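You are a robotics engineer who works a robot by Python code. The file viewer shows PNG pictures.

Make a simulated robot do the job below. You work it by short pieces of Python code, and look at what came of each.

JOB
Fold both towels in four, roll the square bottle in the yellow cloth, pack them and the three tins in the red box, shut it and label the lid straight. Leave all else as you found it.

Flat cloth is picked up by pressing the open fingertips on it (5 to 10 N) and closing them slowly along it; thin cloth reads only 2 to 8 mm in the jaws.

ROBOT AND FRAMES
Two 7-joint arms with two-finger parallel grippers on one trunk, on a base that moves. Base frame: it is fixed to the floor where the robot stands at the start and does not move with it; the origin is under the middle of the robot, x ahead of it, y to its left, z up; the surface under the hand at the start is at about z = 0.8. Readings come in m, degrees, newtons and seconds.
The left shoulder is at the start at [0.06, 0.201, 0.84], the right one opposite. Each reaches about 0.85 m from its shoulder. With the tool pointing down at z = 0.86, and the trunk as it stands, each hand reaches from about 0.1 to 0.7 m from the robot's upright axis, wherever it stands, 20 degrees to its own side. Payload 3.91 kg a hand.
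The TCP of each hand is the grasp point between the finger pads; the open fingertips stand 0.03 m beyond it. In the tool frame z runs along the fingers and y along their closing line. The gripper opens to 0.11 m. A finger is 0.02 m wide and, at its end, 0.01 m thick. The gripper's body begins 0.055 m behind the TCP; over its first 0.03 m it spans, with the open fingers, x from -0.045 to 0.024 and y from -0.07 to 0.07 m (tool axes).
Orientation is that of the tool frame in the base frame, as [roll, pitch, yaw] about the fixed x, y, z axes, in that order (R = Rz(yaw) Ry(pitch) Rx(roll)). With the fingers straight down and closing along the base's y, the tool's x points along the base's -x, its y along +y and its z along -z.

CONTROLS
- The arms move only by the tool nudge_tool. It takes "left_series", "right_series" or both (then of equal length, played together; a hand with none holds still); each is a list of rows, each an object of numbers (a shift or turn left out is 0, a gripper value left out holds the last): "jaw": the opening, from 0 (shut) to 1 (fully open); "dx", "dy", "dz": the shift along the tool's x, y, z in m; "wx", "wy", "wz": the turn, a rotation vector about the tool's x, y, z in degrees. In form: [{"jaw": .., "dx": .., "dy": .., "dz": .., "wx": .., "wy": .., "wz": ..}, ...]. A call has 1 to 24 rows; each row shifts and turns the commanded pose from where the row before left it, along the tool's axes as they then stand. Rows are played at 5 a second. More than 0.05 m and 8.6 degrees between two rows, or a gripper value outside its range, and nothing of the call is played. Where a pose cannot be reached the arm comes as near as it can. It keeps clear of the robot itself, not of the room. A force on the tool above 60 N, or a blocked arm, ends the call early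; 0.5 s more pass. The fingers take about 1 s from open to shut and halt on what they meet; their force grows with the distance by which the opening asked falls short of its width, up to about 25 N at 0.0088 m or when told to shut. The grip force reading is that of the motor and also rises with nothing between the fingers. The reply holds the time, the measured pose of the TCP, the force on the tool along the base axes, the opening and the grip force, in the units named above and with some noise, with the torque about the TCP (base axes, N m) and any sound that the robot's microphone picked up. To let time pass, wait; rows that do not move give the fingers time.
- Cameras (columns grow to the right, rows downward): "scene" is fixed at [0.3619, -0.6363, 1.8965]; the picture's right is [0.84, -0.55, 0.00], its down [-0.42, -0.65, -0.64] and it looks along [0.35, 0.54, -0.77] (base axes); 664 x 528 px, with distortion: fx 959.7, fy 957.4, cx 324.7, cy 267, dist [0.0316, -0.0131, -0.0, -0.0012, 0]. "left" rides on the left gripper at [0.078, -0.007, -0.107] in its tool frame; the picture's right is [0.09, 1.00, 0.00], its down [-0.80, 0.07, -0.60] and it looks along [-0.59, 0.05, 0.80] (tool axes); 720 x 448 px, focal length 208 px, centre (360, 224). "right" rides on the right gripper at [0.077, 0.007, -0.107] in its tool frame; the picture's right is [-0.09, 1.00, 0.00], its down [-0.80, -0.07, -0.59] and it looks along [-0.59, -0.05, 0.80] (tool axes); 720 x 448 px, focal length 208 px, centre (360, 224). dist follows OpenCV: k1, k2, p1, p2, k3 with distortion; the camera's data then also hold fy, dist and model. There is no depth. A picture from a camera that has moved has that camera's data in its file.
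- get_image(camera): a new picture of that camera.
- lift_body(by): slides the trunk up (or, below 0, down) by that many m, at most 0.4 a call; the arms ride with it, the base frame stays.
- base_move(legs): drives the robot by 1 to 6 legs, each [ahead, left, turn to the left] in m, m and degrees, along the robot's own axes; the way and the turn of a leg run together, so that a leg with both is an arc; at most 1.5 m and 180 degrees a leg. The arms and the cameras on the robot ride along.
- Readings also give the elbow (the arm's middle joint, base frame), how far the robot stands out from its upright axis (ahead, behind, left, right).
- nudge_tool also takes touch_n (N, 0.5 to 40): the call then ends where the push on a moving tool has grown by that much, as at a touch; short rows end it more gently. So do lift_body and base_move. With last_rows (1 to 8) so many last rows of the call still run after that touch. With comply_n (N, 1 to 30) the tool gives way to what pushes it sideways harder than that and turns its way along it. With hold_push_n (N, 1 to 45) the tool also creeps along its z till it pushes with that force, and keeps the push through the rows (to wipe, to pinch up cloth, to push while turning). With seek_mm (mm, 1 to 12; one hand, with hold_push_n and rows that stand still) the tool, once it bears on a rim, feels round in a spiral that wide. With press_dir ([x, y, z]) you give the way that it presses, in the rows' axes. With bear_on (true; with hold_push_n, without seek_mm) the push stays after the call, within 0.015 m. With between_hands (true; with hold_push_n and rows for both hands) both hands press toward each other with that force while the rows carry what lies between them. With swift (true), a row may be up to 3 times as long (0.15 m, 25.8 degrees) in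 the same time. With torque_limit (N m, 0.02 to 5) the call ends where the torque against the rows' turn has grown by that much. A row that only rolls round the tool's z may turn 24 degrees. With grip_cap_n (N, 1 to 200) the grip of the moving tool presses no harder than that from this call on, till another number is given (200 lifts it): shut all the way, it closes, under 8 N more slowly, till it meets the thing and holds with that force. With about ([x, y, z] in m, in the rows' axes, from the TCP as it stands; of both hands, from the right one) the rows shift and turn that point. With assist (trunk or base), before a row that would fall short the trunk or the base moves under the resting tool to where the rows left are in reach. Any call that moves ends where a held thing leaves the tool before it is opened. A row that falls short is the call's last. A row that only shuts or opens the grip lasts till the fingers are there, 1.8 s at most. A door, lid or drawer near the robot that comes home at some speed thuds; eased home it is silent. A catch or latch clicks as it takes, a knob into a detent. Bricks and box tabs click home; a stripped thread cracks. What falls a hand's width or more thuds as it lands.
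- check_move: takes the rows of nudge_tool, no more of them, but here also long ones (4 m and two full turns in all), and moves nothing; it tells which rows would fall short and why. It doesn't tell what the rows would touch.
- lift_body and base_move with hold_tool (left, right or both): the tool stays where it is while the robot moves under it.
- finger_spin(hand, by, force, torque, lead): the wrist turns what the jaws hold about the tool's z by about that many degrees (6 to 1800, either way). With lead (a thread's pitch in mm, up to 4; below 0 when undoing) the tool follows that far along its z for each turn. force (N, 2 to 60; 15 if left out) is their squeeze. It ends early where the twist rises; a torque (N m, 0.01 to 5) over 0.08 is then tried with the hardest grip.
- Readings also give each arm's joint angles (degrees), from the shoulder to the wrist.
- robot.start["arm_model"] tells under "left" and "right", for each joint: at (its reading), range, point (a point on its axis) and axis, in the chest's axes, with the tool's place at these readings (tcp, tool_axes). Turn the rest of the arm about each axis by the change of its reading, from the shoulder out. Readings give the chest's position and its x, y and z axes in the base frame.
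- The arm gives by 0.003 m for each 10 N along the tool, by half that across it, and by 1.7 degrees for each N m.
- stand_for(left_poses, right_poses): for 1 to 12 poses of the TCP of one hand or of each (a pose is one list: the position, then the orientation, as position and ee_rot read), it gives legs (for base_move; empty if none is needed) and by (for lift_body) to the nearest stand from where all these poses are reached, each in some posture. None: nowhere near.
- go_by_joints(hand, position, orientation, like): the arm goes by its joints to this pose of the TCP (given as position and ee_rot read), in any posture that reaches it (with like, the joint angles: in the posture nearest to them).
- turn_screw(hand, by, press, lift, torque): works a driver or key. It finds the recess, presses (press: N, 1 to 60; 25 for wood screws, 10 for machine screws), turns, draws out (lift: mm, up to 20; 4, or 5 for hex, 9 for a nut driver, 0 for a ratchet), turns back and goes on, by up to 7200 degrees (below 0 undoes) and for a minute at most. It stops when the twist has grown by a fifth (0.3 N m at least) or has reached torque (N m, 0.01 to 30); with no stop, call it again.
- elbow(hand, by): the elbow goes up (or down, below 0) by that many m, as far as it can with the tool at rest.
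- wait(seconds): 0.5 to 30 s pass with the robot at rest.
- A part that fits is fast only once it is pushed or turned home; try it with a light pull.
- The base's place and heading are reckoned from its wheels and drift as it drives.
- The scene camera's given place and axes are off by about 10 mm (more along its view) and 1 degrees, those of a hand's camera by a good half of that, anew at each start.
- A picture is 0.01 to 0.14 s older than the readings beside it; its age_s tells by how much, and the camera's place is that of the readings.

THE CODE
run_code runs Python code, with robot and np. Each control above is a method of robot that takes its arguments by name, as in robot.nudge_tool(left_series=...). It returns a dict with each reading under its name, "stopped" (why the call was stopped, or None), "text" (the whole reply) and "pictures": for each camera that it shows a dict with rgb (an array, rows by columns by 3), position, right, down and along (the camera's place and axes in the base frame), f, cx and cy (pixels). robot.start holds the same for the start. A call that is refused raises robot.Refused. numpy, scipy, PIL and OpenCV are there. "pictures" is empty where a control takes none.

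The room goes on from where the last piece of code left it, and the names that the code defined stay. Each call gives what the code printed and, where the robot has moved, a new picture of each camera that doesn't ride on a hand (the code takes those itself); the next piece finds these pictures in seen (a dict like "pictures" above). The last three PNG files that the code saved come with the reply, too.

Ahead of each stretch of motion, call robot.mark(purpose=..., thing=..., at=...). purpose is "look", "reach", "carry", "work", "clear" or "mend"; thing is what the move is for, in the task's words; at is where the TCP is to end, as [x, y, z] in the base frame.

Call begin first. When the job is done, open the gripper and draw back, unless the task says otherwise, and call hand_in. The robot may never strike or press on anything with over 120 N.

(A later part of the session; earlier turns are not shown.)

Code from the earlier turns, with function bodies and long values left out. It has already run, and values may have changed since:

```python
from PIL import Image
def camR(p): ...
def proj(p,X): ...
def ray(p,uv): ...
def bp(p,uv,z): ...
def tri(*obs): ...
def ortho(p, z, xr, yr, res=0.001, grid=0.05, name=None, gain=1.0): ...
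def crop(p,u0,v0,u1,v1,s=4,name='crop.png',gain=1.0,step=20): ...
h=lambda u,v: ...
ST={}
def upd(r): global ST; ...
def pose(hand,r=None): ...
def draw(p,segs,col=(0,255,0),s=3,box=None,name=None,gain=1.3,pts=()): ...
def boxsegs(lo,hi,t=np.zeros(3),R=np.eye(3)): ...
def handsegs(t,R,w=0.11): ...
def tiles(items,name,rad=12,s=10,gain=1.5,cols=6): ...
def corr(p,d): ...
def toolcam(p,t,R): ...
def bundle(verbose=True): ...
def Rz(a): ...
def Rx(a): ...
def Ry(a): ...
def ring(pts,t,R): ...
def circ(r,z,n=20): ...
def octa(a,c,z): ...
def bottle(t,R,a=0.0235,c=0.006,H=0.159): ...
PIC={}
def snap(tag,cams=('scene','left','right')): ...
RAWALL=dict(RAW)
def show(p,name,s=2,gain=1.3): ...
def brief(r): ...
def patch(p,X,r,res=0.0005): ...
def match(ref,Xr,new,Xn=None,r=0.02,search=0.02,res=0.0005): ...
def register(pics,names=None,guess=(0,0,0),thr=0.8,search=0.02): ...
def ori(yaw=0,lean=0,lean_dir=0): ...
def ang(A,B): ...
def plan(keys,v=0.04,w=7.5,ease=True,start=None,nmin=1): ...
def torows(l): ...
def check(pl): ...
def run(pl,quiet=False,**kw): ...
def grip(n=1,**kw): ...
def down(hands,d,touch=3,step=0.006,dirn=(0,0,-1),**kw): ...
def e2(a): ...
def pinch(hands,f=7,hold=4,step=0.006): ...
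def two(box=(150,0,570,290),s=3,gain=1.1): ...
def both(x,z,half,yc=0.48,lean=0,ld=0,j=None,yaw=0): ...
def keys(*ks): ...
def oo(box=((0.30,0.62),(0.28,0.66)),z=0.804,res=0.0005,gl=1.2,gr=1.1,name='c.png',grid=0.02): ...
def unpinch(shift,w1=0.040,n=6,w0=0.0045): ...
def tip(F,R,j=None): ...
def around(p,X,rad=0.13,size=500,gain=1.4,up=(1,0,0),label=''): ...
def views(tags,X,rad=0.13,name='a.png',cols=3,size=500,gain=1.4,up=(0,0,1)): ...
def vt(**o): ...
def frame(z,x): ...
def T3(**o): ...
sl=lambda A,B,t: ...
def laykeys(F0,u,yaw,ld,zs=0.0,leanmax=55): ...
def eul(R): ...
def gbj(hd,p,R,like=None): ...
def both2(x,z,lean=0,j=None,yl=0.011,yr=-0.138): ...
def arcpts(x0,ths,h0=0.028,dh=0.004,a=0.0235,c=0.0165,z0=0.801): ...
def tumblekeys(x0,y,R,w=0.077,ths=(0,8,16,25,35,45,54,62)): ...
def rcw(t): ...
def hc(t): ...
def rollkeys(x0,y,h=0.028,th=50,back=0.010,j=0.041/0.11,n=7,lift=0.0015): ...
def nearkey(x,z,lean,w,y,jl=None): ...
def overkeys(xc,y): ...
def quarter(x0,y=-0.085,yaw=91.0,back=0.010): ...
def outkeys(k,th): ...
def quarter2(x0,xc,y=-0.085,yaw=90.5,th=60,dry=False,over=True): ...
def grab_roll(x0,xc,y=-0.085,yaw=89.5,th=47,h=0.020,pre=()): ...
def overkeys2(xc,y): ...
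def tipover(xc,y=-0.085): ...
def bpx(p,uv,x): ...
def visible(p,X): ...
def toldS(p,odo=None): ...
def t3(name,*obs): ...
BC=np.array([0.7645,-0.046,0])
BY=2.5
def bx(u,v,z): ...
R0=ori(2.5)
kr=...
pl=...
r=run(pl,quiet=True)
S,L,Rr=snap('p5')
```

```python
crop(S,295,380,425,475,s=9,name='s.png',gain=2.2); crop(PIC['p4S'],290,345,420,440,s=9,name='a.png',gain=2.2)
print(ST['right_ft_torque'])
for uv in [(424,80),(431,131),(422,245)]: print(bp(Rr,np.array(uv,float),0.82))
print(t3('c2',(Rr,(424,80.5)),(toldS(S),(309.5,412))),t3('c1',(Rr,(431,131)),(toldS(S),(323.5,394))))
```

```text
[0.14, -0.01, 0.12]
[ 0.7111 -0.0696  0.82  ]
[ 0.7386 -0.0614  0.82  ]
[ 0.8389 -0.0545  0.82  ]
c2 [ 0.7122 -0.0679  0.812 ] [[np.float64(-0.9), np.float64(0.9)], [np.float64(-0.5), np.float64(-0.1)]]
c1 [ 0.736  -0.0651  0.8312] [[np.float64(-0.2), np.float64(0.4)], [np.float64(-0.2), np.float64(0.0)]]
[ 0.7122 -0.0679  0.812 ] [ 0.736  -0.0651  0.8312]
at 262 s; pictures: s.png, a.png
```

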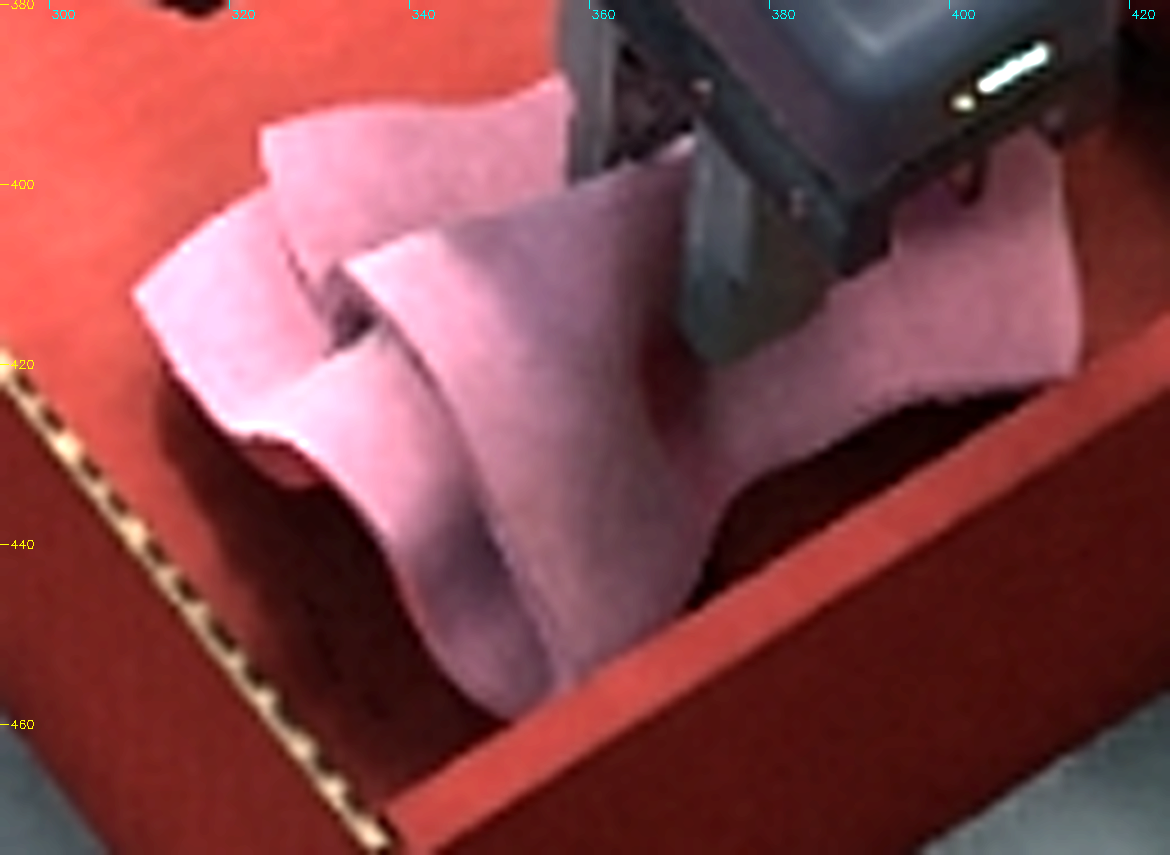

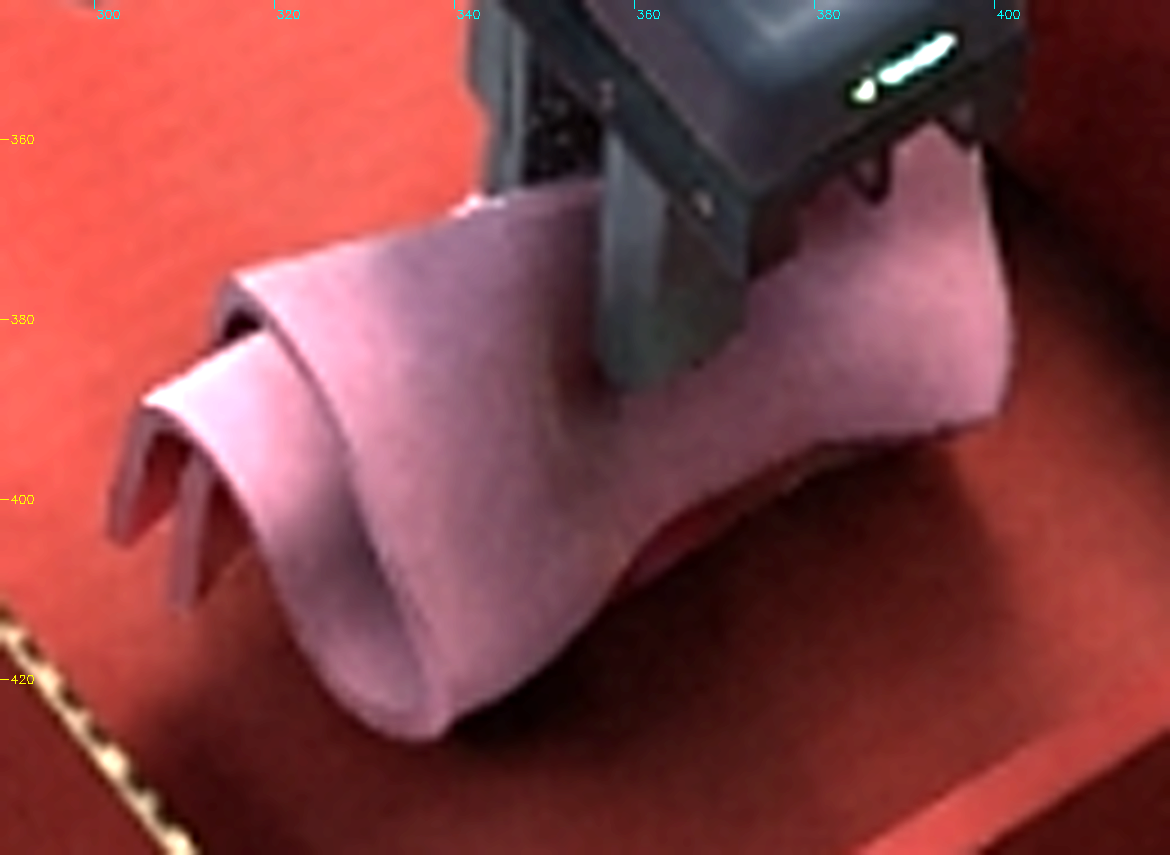

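```python
Rt10=ori(2.5,10,-87.5)
pl=plan({'right':[tip(bx(0.012,-0.064,0.8425),Rt10,None)]},v=0.005,w=4,ease=False)
r=run(pl); print(ST['right_ft_torque'])
S,L,Rr=snap('p6')
crop(Rr,220,40,500,280,s=4,name='b.png',gain=1.4); crop(S,295,370,425,475,s=9,name='s.png',gain=2.2)
```

```text
t 263.6 stopped: None
  left [0.4244 0.4777 0.9554] [-179.8    0.2   87. ] F [-0.1  0.   0.2] w 0.0863 g 0.1 q [  16   11  -20  132  -27   29 -105]
  right [ 0.7783 -0.1047  0.8712] [-169.7   -0.1 -177.4] F [-0.5  0.   0.2] w 0.0164 g 20.4 q [ -8  69 -18  59 -16  55   8]
   right joints allow a turn about the tool's z of: [190.0, -200.0] | trunk travel left (down, up): [-0.573, 0.017] | robot x, y, heading: [0.1518, 0.116, -0.4] | chest position: [0.1541, 0.1163, 1.1287]
  miss right [-0.8 -0.5 -0.8] 0.3
[0.16, -0.04, 0.04]
at 264 s; pictures: scene, b.png, s.png
```

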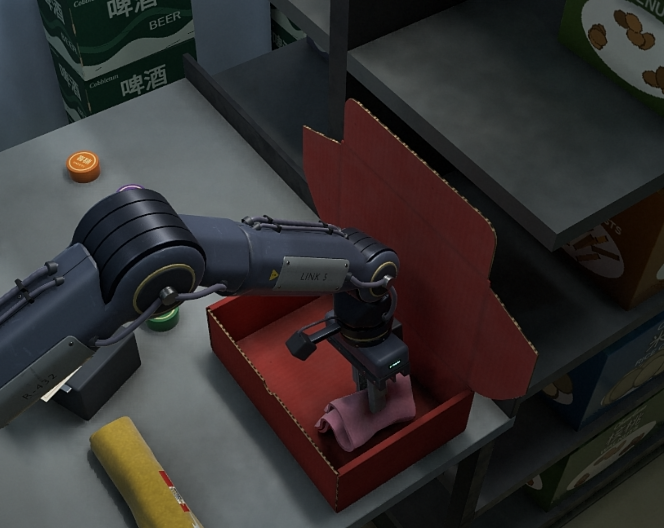

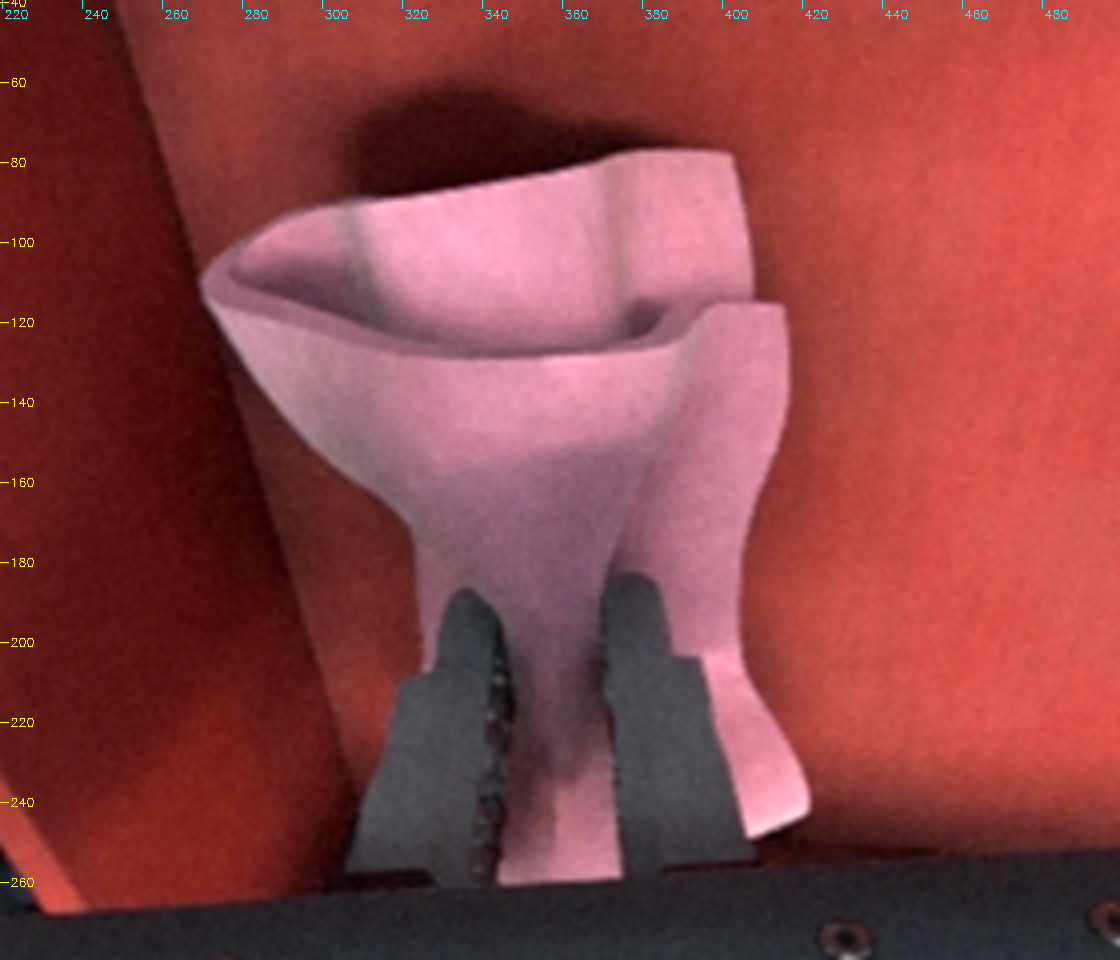

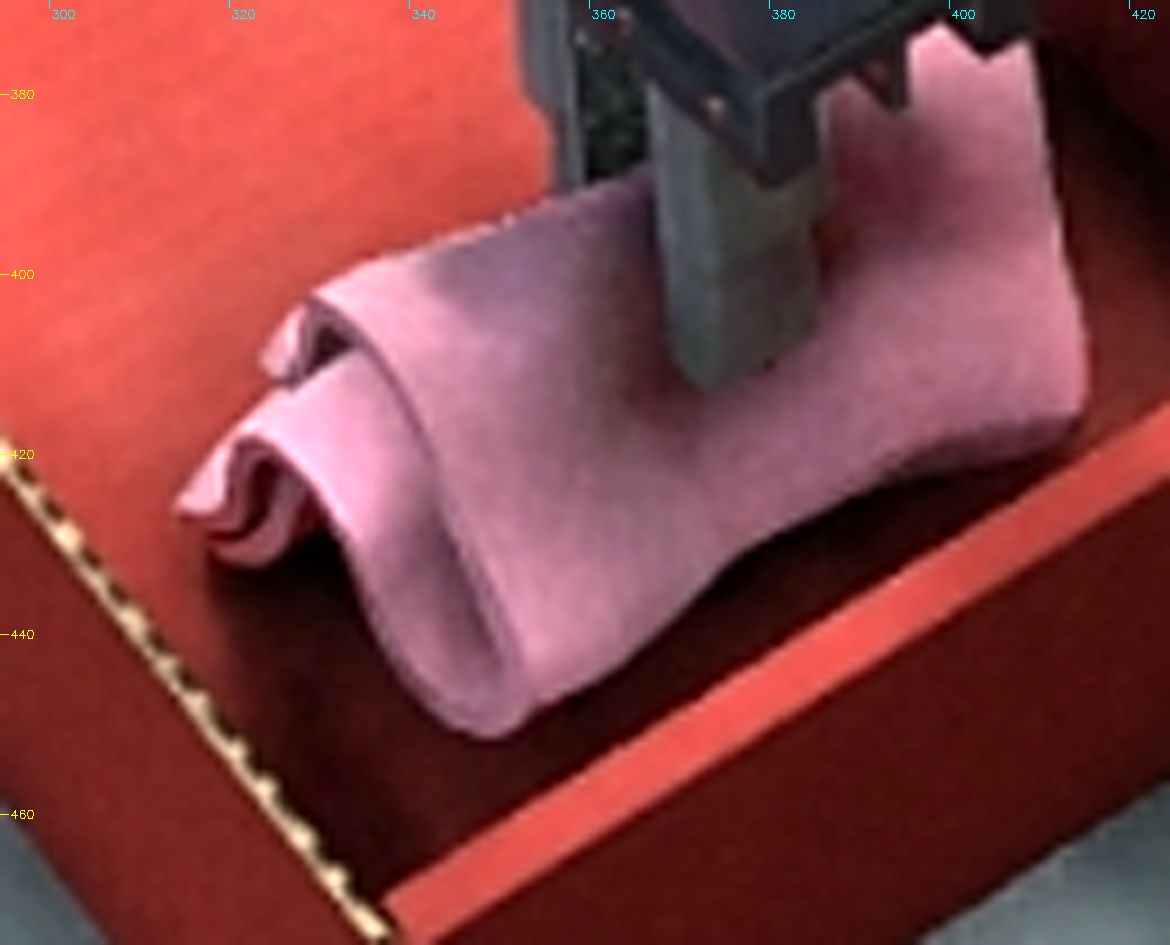

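```python
def along(p,uv,P0,n):
    d=ray(p,np.array(uv,float)); return p['position']+d*((P0-p['position'])@n)/(d@n)
def hp(tag,cam='R'):
    c,p=RAWALL[tag+cam]; return p
# p3: hand frame
P3=np.array([0.5996,0.3048,0.9462]); R3=ori(78.6)
S3=toldS(PIC['p3S'])
def loc(X,P,R): return (R.T@(X-P)).round(4)
X=t3('upper tube front',(S3,(140,240)),(PIC['p3R'],(273,111))); print(loc(X,P3,R3))
X=t3('H2 corner',(S3,(92,271)),(PIC['p3R'],(394,73))); print(loc(X,P3,R3))
X=t3('H1 corner',(S3,(83,260)),(PIC['p3R'],(407,112))); print(loc(X,P3,R3))
for xx in (0.05,0.06,0.07):
    for n,uv in [('F low outer',(127,261.5)),('F low inner',(111,262)),('H3',(100,269)),('F low top',(104,241))]:
        print(xx,n,loc(along(S3,uv,P3+R3[:,0]*xx,R3[:,0]),P3,R3))
P4=np.array([0.7765,-0.0797,0.8948]); R4=ori(2.3); S4=toldS(PIC['p4S'])
for yy in (-0.005,-0.015,-0.025):
    print(yy,[loc(along(S4,uv,P4+R4[:,1]*yy,R4[:,1]),P4,R4) for uv in [(361,409.5),(372,402),(384,394.5)]])
crop(PIC['p3S'],50,180,150,280,s=10,name='s.png',gain=1.8,step=10)
```

```text
upper tube front [0.6326 0.2379 0.9084] [[np.float64(0.5), np.float64(-0.5)], [np.float64(1.4), np.float64(-0.8)]]
[ 0.059  -0.0456  0.0378]
H2 corner [0.5575 0.2416 0.8852] [[np.float64(-0.7), np.float64(0.1)], [np.float64(-1.4), np.float64(-0.2)]]
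[0.0703 0.0287 0.061 ]
H1 corner [0.5542 0.2653 0.8872] [[np.float64(-1.4), np.float64(-0.1)], [np.float64(-2.6), np.float64(-0.6)]]
[0.0477 0.0367 0.059 ]
0.05 F low outer [ 0.05   -0.0221  0.0844]
0.05 F low inner [ 0.05   -0.0006  0.0765]
0.05 H3 [0.05   0.0162 0.0846]
0.05 F low top [0.05   0.0017 0.0316]
0.06 F low outer [ 0.06   -0.0213  0.0731]
0.06 F low inner [ 0.06   -0.0001  0.0653]
0.06 H3 [0.06   0.0166 0.0733]
0.06 F low top [0.06   0.0023 0.0209]
0.07 F low outer [ 0.07   -0.0205  0.0619]
0.07 F low inner [0.07   0.0005 0.0542]
0.07 H3 [0.07   0.0169 0.062 ]
0.07 F low top [0.07   0.0028 0.0102]
-0.005 [array([-0.008 , -0.005 ,  0.1174]), array([-0.0265, -0.005 ,  0.1152]), array([-0.0469, -0.005 ,  0.1147])]
-0.015 [array([ 0.0004, -0.015 ,  0.0963]), array([-0.0177, -0.015 ,  0.0942]), array([-0.0377, -0.015 ,  0.0937])]
-0.025 [array([ 0.0089, -0.025 ,  0.0752]), array([-0.0089, -0.025 ,  0.0731]), array([-0.0285, -0.025 ,  0.0726])]
at 264 s; pictures: s.png
```

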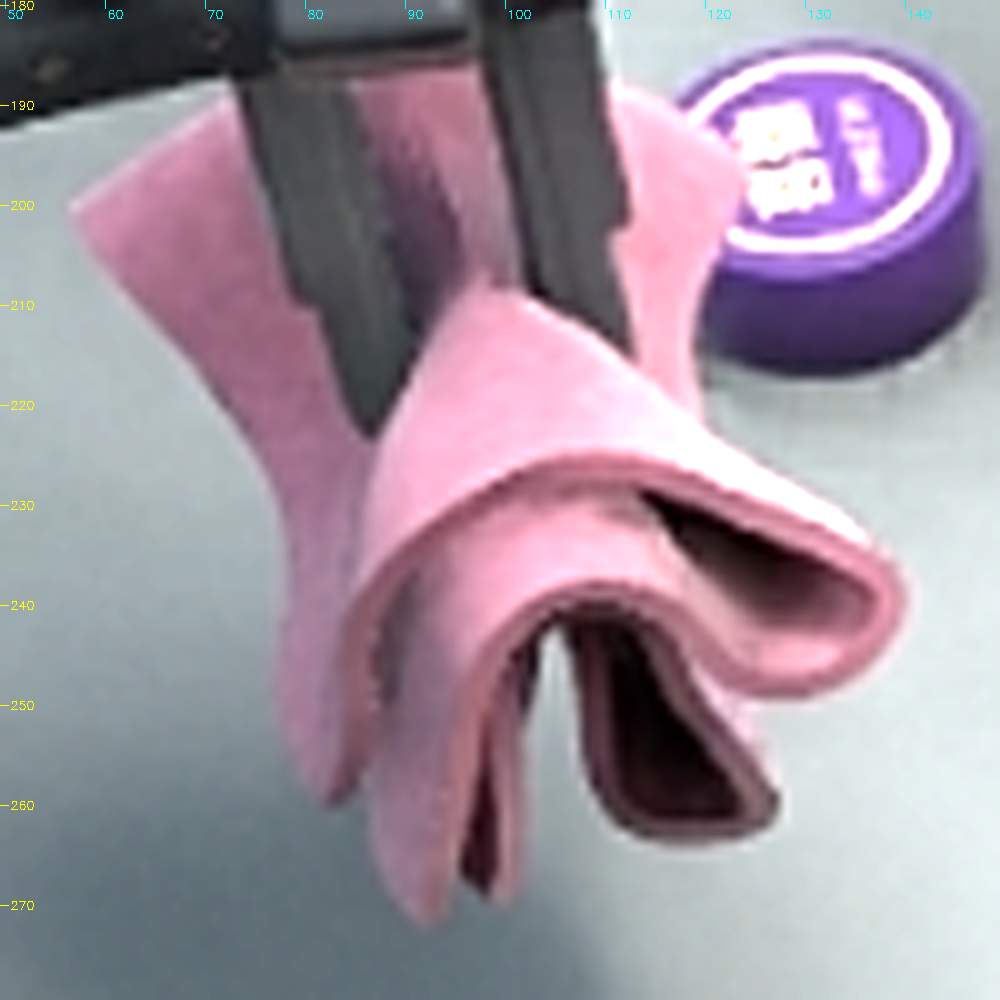

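```python
robot.mark(purpose='mend',thing='pink towel',at=list(bx(0.012,-0.064,0.85).round(3)))
pl=plan({'right':[tip(bx(0.012,-0.072,0.856),ori(2.5,10,-87.5),None),tip(bx(0.012,-0.082,0.858),ori(2.5,10,-87.5),None)]},v=0.008,w=4,ease=False)
r=run(pl,quiet=True)
S,L,Rr=snap('p7'); crop(S,295,370,435,475,s=8,name='a.png',gain=2.2)
pl=plan({'right':[tip(bx(0.012,-0.078,0.848),ori(2.5,7,-87.5),None),tip(bx(0.012,-0.064,0.838),ori(2.5,1,-87.5),None),tip(bx(0.012,-0.060,0.831),R0,None)]},v=0.006,w=4,ease=False)
r=run(pl)
S,L,Rr=snap('p8')
crop(Rr,220,40,500,280,s=4,name='b.png',gain=1.4); crop(S,295,370,435,475,s=8,name='s.png',gain=2.2)
```

```text
t 266.7 stopped: None
  left [0.4242 0.4775 0.9555] [-179.8    0.2   87. ] F [-0.3  0.1  0.2] w 0.0863 g 0.1 q [  16   11  -20  132  -27   29 -105]
  right [ 0.7794 -0.1063  0.8623] [ 179.6    0.2 -177.5] F [-0.5 -0.2  2. ] w 0.0163 g 20.5 q [ -1  68 -12  58 -11  54   1]
   right joints allow a turn about the tool's z of: [200.0, -190.0] | trunk travel left (down, up): [-0.573, 0.017] | robot x, y, heading: [0.1518, 0.116, -0.4] | chest position: [0.1539, 0.116, 1.1288]
  miss right [ 0.3 -0.9  1.3] 0.4
at 267 s; pictures: scene, a.png, b.png, s.png
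```

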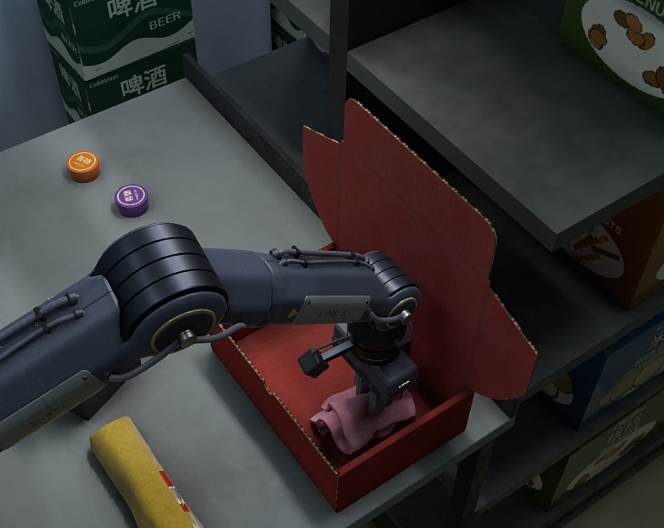

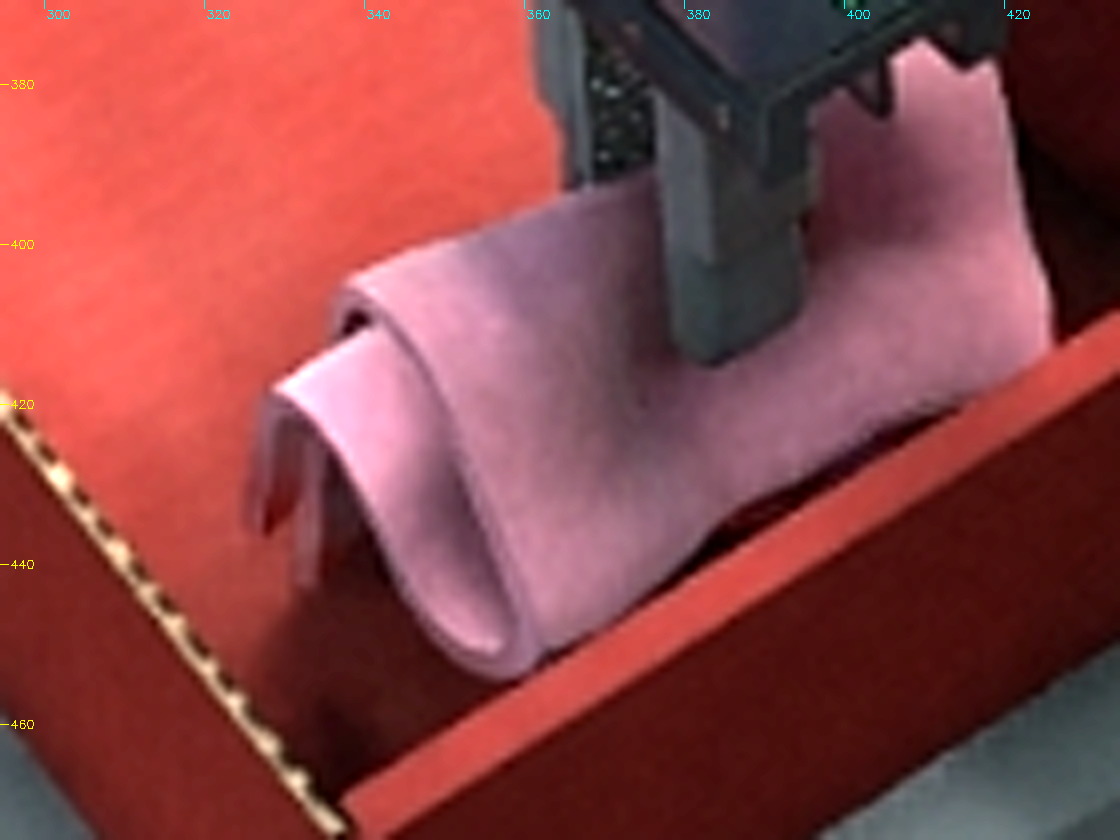

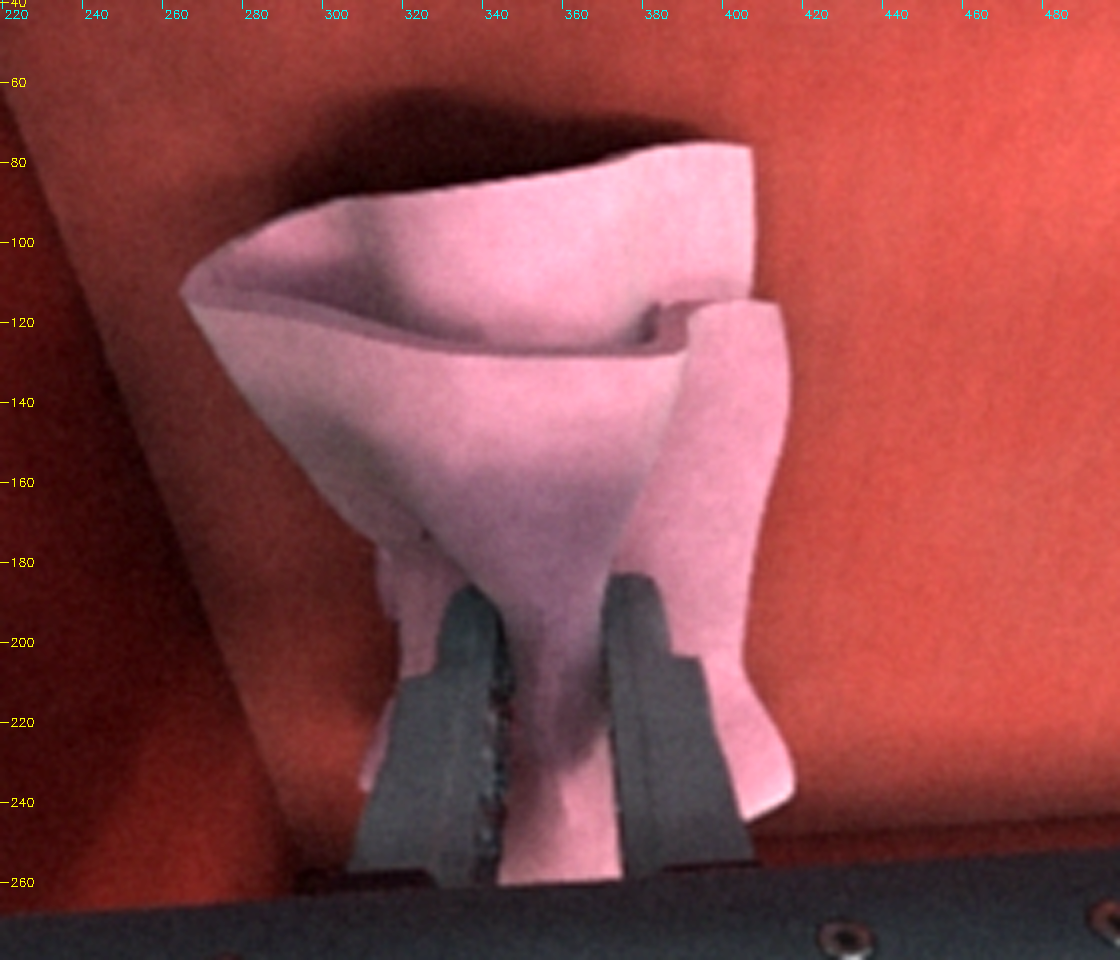

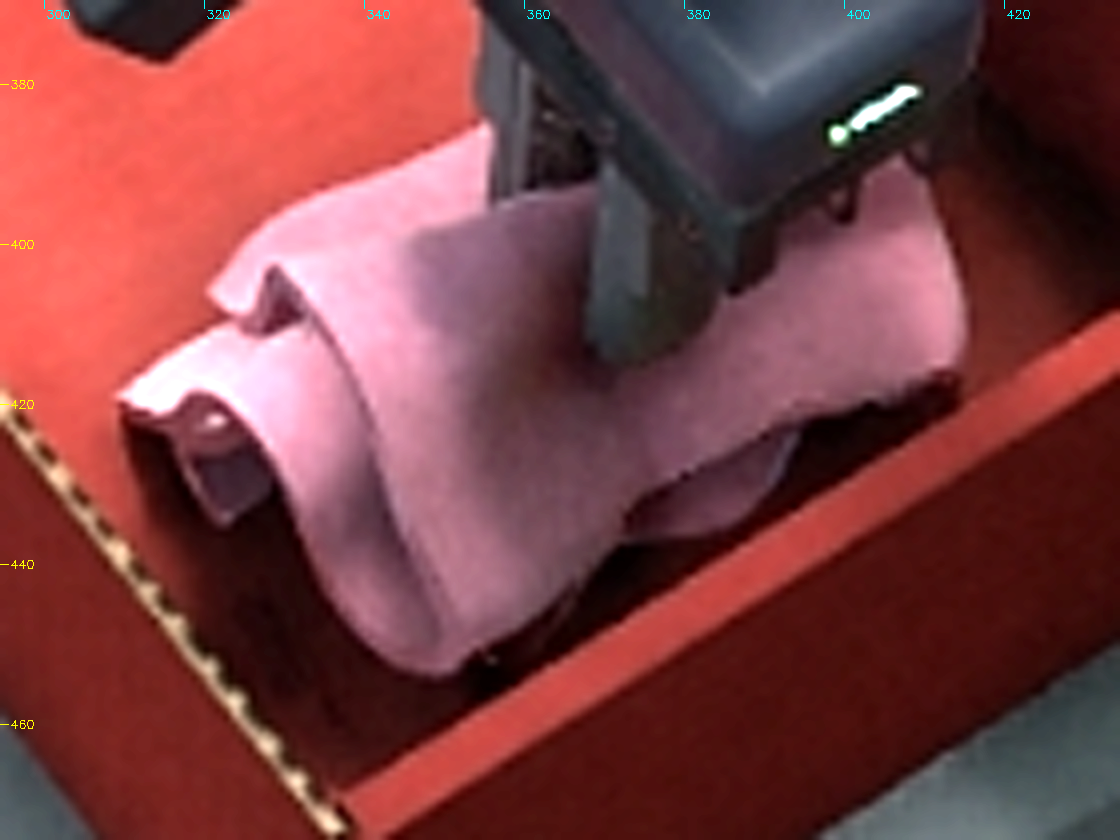

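```python
St=toldS(S)
def tobox(X): return (Rz(-BY)@(np.array(X)-BC)).round(4)
print(tobox(bp(St,np.array([322,435.]),0.806)),tobox(bp(St,np.array([385,436.]),0.81)))
pl=plan({'right':[tip(bx(0.012,-0.0615,0.8435),R0,None)]},v=0.005,w=4,ease=False)
r=run(pl)
S,L,Rr=snap('p9')
crop(Rr,220,40,500,280,s=4,name='b.png',gain=1.4); crop(S,295,370,435,475,s=8,name='s.png',gain=2.4)
```

```text
[-0.0571 -0.0546  0.806 ] [ 0.007 -0.104  0.81 ]
t 267.9 stopped: None
  left [0.4243 0.4776 0.9554] [-179.8    0.2   87. ] F [-0.3  0.1 -0.1] w 0.0863 g 0.2 q [  16   11  -20  132  -27   29 -105]
  right [ 0.779  -0.1065  0.8723] [-179.9    0.1 -177.4] F [-0.2  0.2  0.1] w 0.0163 g 19.9 q [ -2  67 -12  58 -11  55   1]
   right joints allow a turn about the tool's z of: [200.0, -190.0] | trunk travel left (down, up): [-0.573, 0.017] | robot x, y, heading: [0.1518, 0.116, -0.4] | chest position: [0.154, 0.1161, 1.1287]
  miss right [-0.2  0.4 -1.2] 0.2
at 268 s; pictures: scene, b.png, s.png
```

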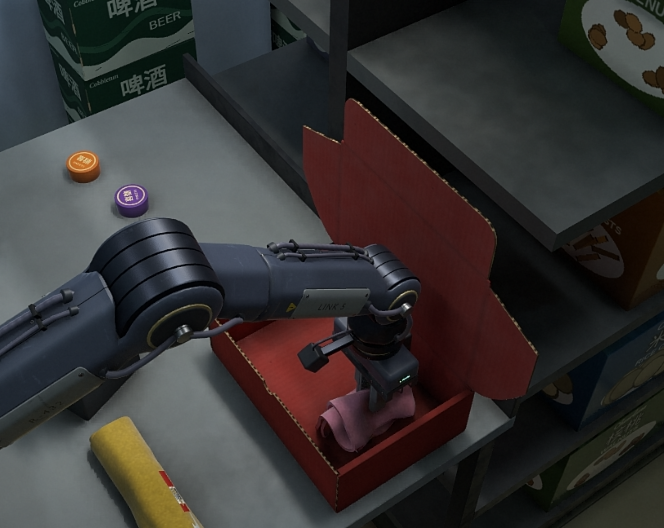

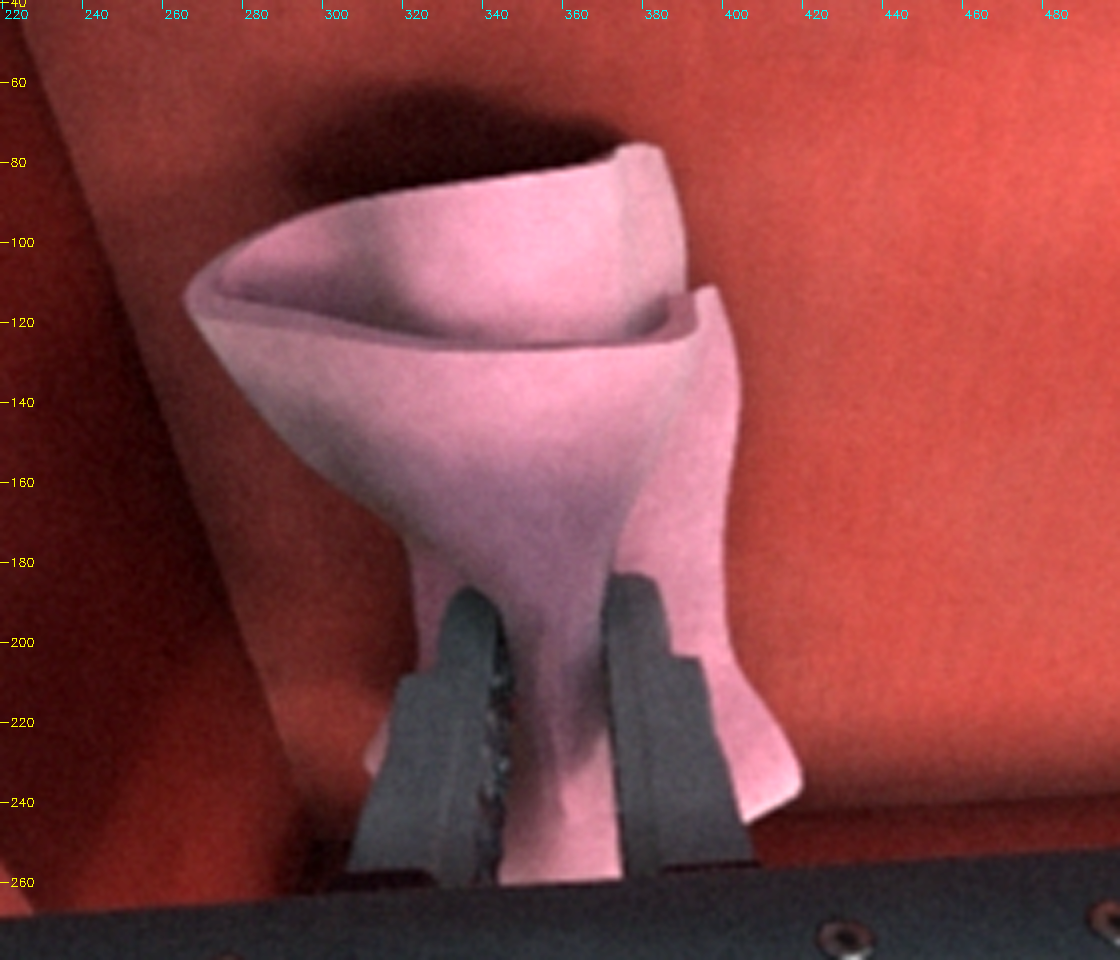

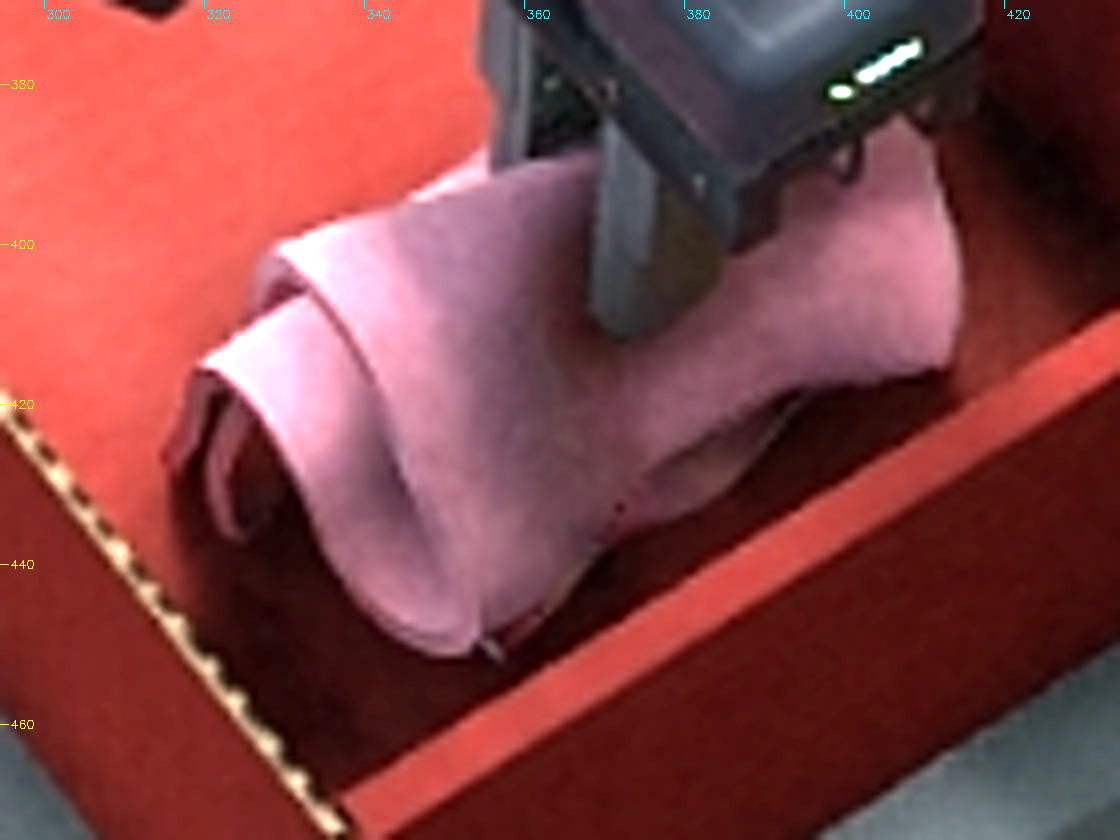

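```python
pl=plan({'right':[tip(bx(0.012,-0.065,0.8465),R0,None),tip(bx(0.012,-0.076,0.843),R0,None),tip(bx(0.012,-0.082,0.836),R0,None)]},v=0.006,w=4,ease=False)
r=run(pl)
S,L,Rr=snap('p10')
crop(Rr,220,40,500,280,s=4,name='b.png',gain=1.4); crop(S,295,370,435,475,s=8,name='s.png',gain=2.4)
```

```text
t 269.5 stopped: None
  left [0.4243 0.4775 0.9555] [-179.8    0.2   87. ] F [-0.2  0.1  0.2] w 0.0863 g 0.0 q [  16   11  -20  132  -27   29 -105]
  right [ 0.7804 -0.1274  0.866 ] [ 180.     0.1 -177.5] F [-0.4  0.3  0.6] w 0.0163 g 19.8 q [  0  67 -12  57 -11  55  -1]
   right joints allow a turn about the tool's z of: [200.0, -190.0] | trunk travel left (down, up): [-0.573, 0.017] | robot x, y, heading: [0.1518, 0.116, -0.4] | chest position: [0.1541, 0.116, 1.1287]
  miss right [ 0.3 -0.   0. ] 0.1
at 269 s; pictures: scene, b.png, s.png
```

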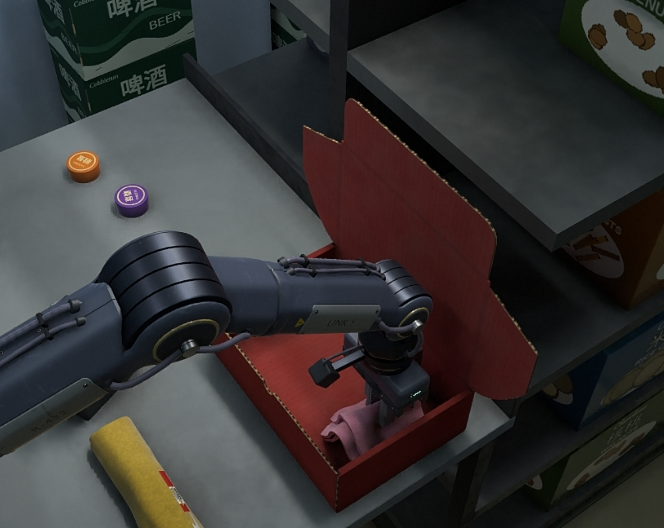

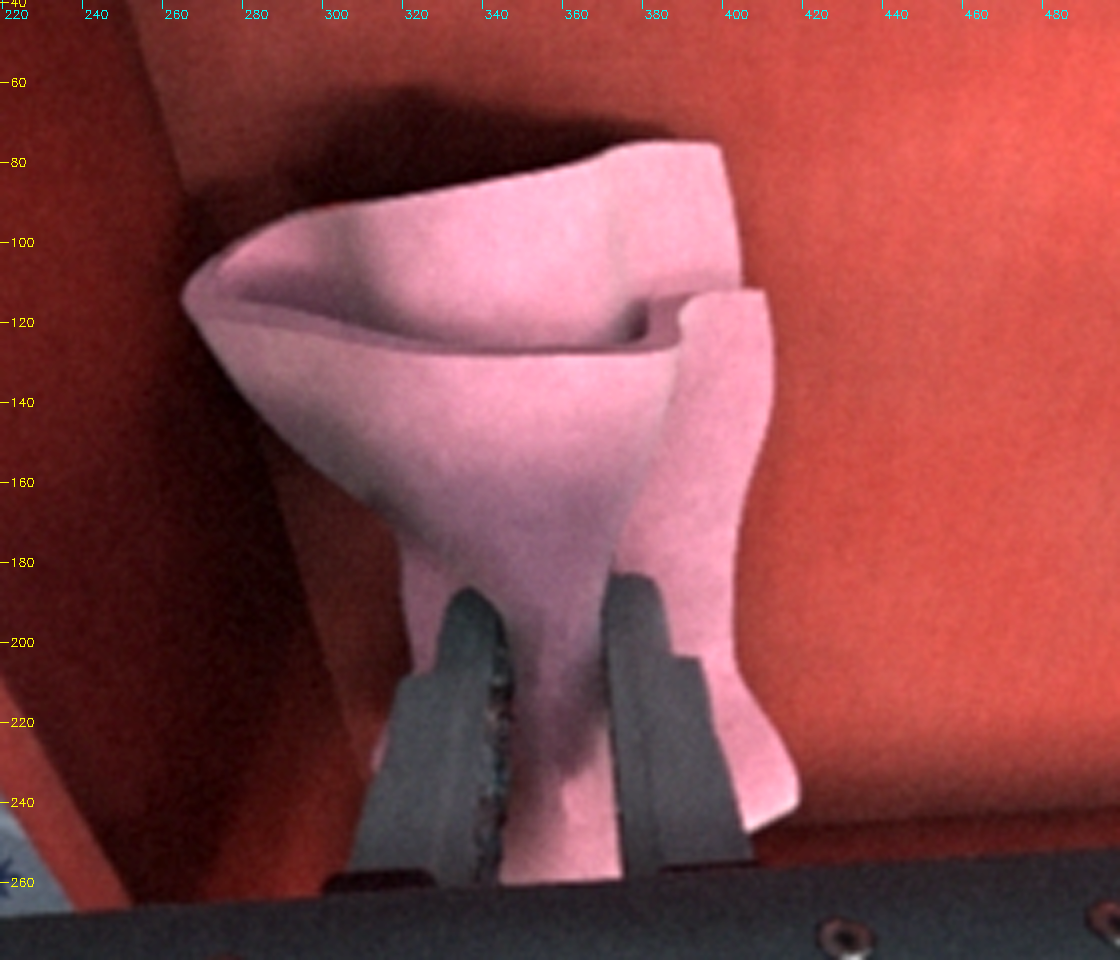

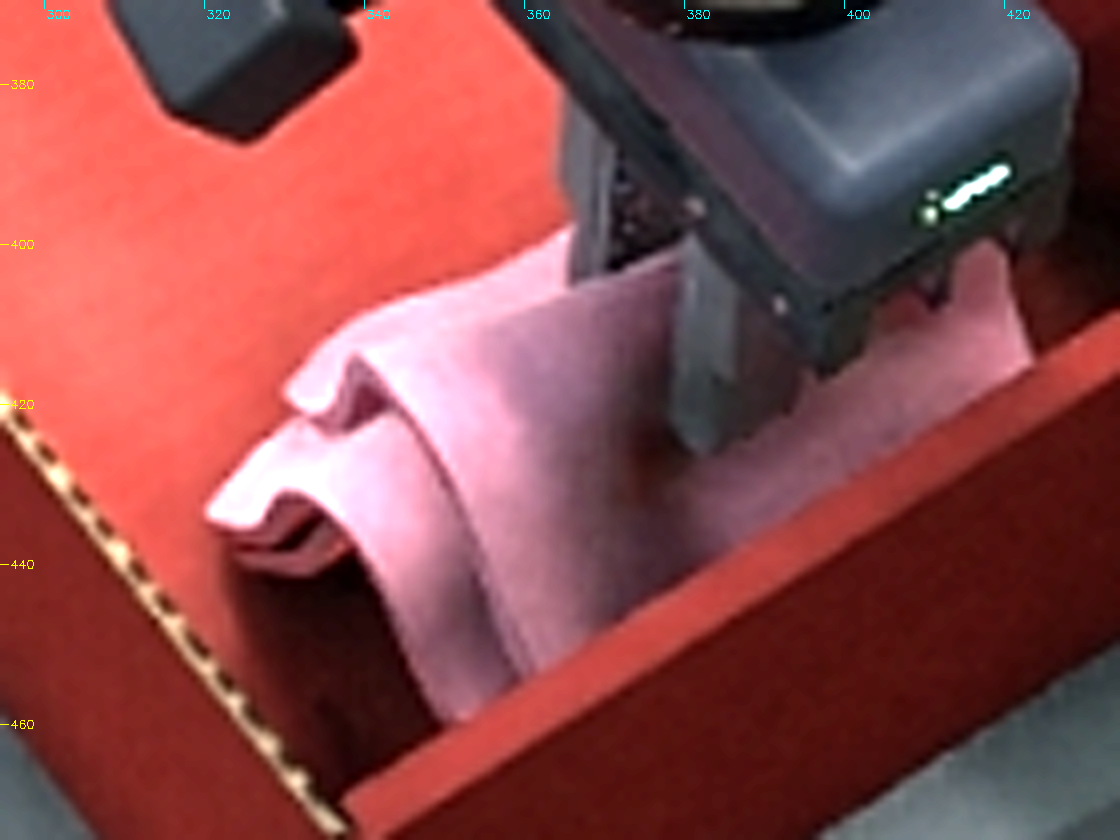

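```python
robot.mark(purpose='carry',thing='pink towel',at=list(bx(0.012,-0.064,0.85).round(3)))
pl=plan({'right':[tip(bx(0.012,-0.080,0.8295),R0,None),tip(bx(0.012,-0.064,0.8255),R0,None)]},v=0.008,w=4,ease=False)
r=run(pl)
S,L,Rr=snap('p11')
crop(Rr,220,40,500,280,s=4,name='b.png',gain=1.4); crop(S,295,370,435,475,s=8,name='s.png',gain=2.4)
```

```text
t 270.5 stopped: None
  left [0.4243 0.4776 0.9554] [-179.8    0.2   87. ] F [-0.1  0.2  0.2] w 0.0863 g 0.0 q [  16   11  -20  132  -27   29 -105]
  right [ 0.7788 -0.1102  0.8564] [-179.7   -0.2 -177.4] F [ 0.1 -1.2  3. ] w 0.0163 g 20.2 q [ -1  69 -12  57 -11  54   1]
   right joints allow a turn about the tool's z of: [200.0, -190.0] | trunk travel left (down, up): [-0.573, 0.017] | robot x, y, heading: [0.1518, 0.116, -0.4] | chest position: [0.1539, 0.1161, 1.1288]
  miss right [-0.5 -0.8  0.9] 0.4
at 270 s; pictures: scene, b.png, s.png
```

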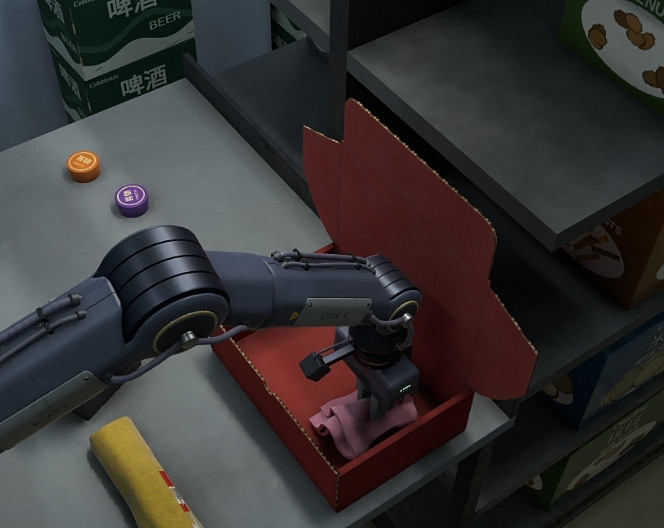

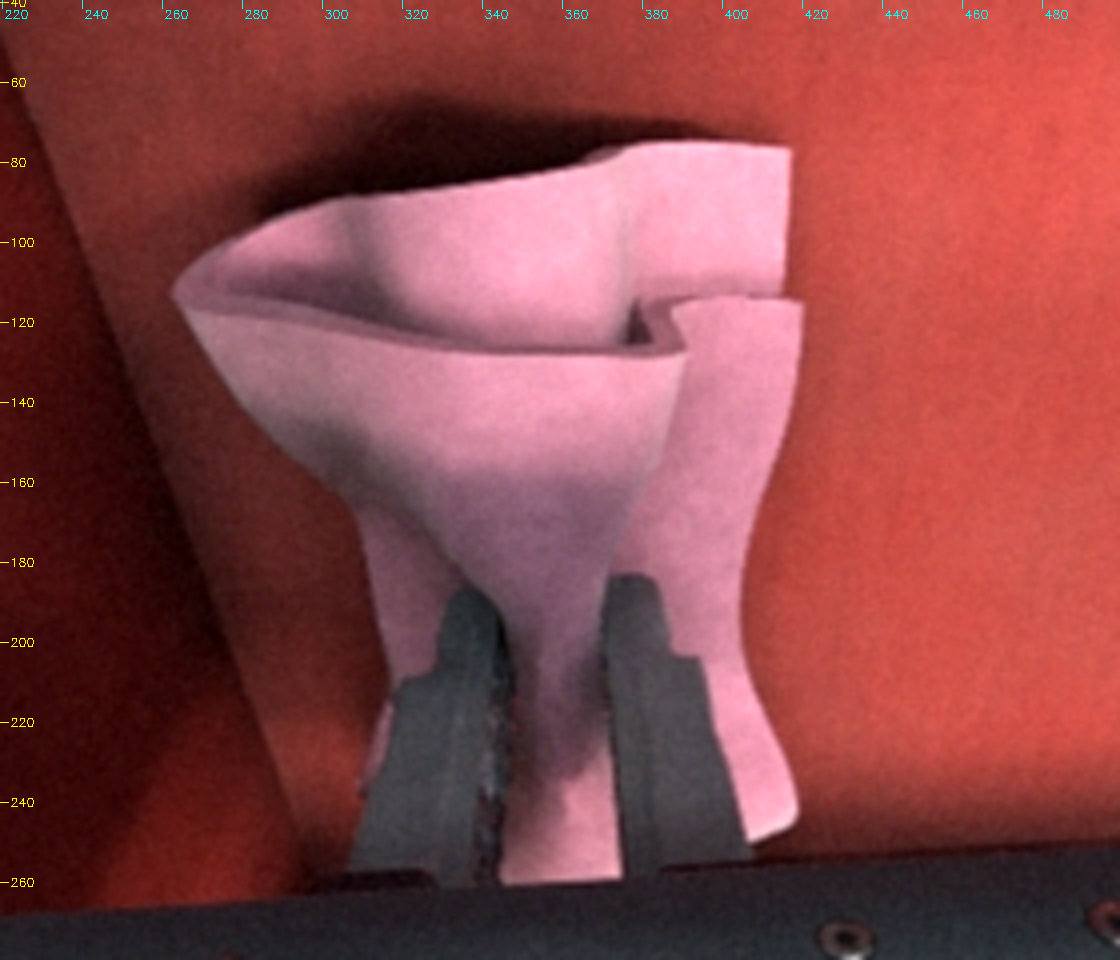

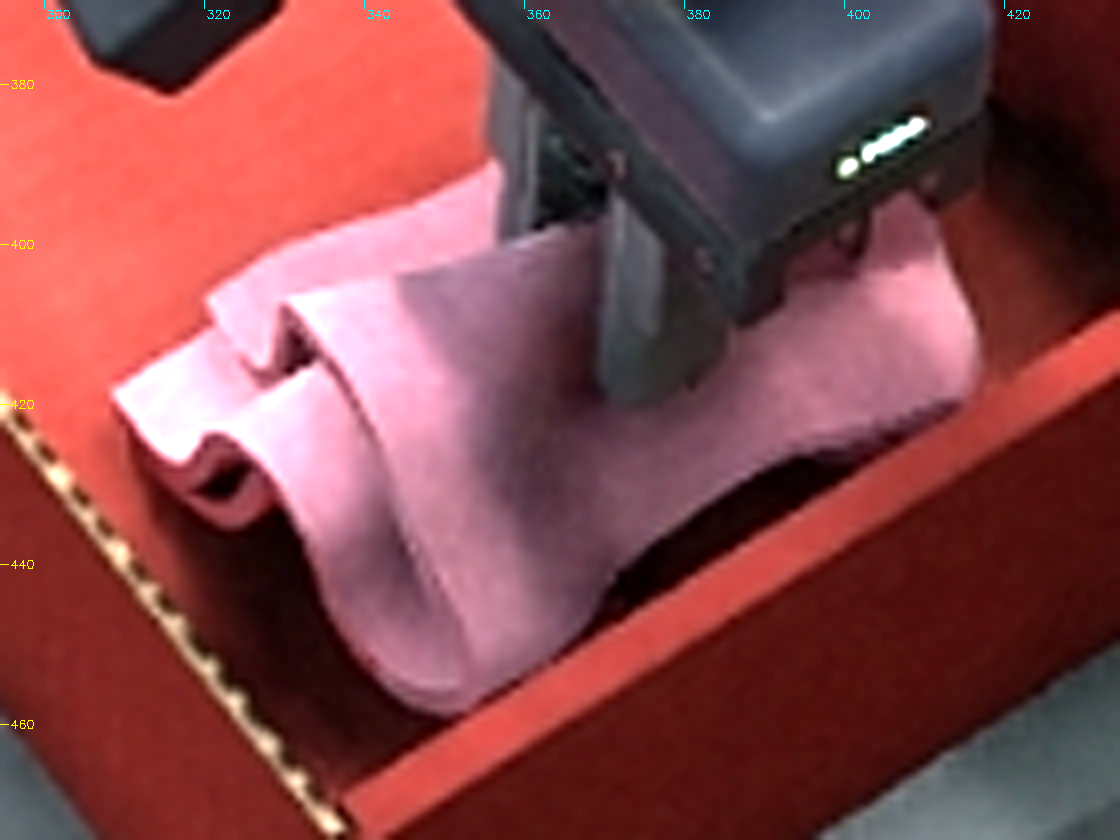

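```python
def enh(p,box,s,g=0.5,gain=1.0):
    im=crop(p,*box,s=s,name=None,gain=1.0).astype(float)/255
    return (np.clip((im*gain),0,1)**g*255).astype(np.uint8)
Image.fromarray(np.vstack([np.hstack([enh(PIC[t],(340,405,425,465),8,0.5,2.0) for t in ts]) for ts in (('p5S','p8S'),('p9S','p11S'))])).save('a.png')
Image.fromarray(np.hstack([enh(PIC[t],(240,60,360,260),4,0.6,1.3) for t in ('p2R','p8R','p11R')])).save('b.png')
```

```text
at 270 s; pictures: a.png, b.png
```

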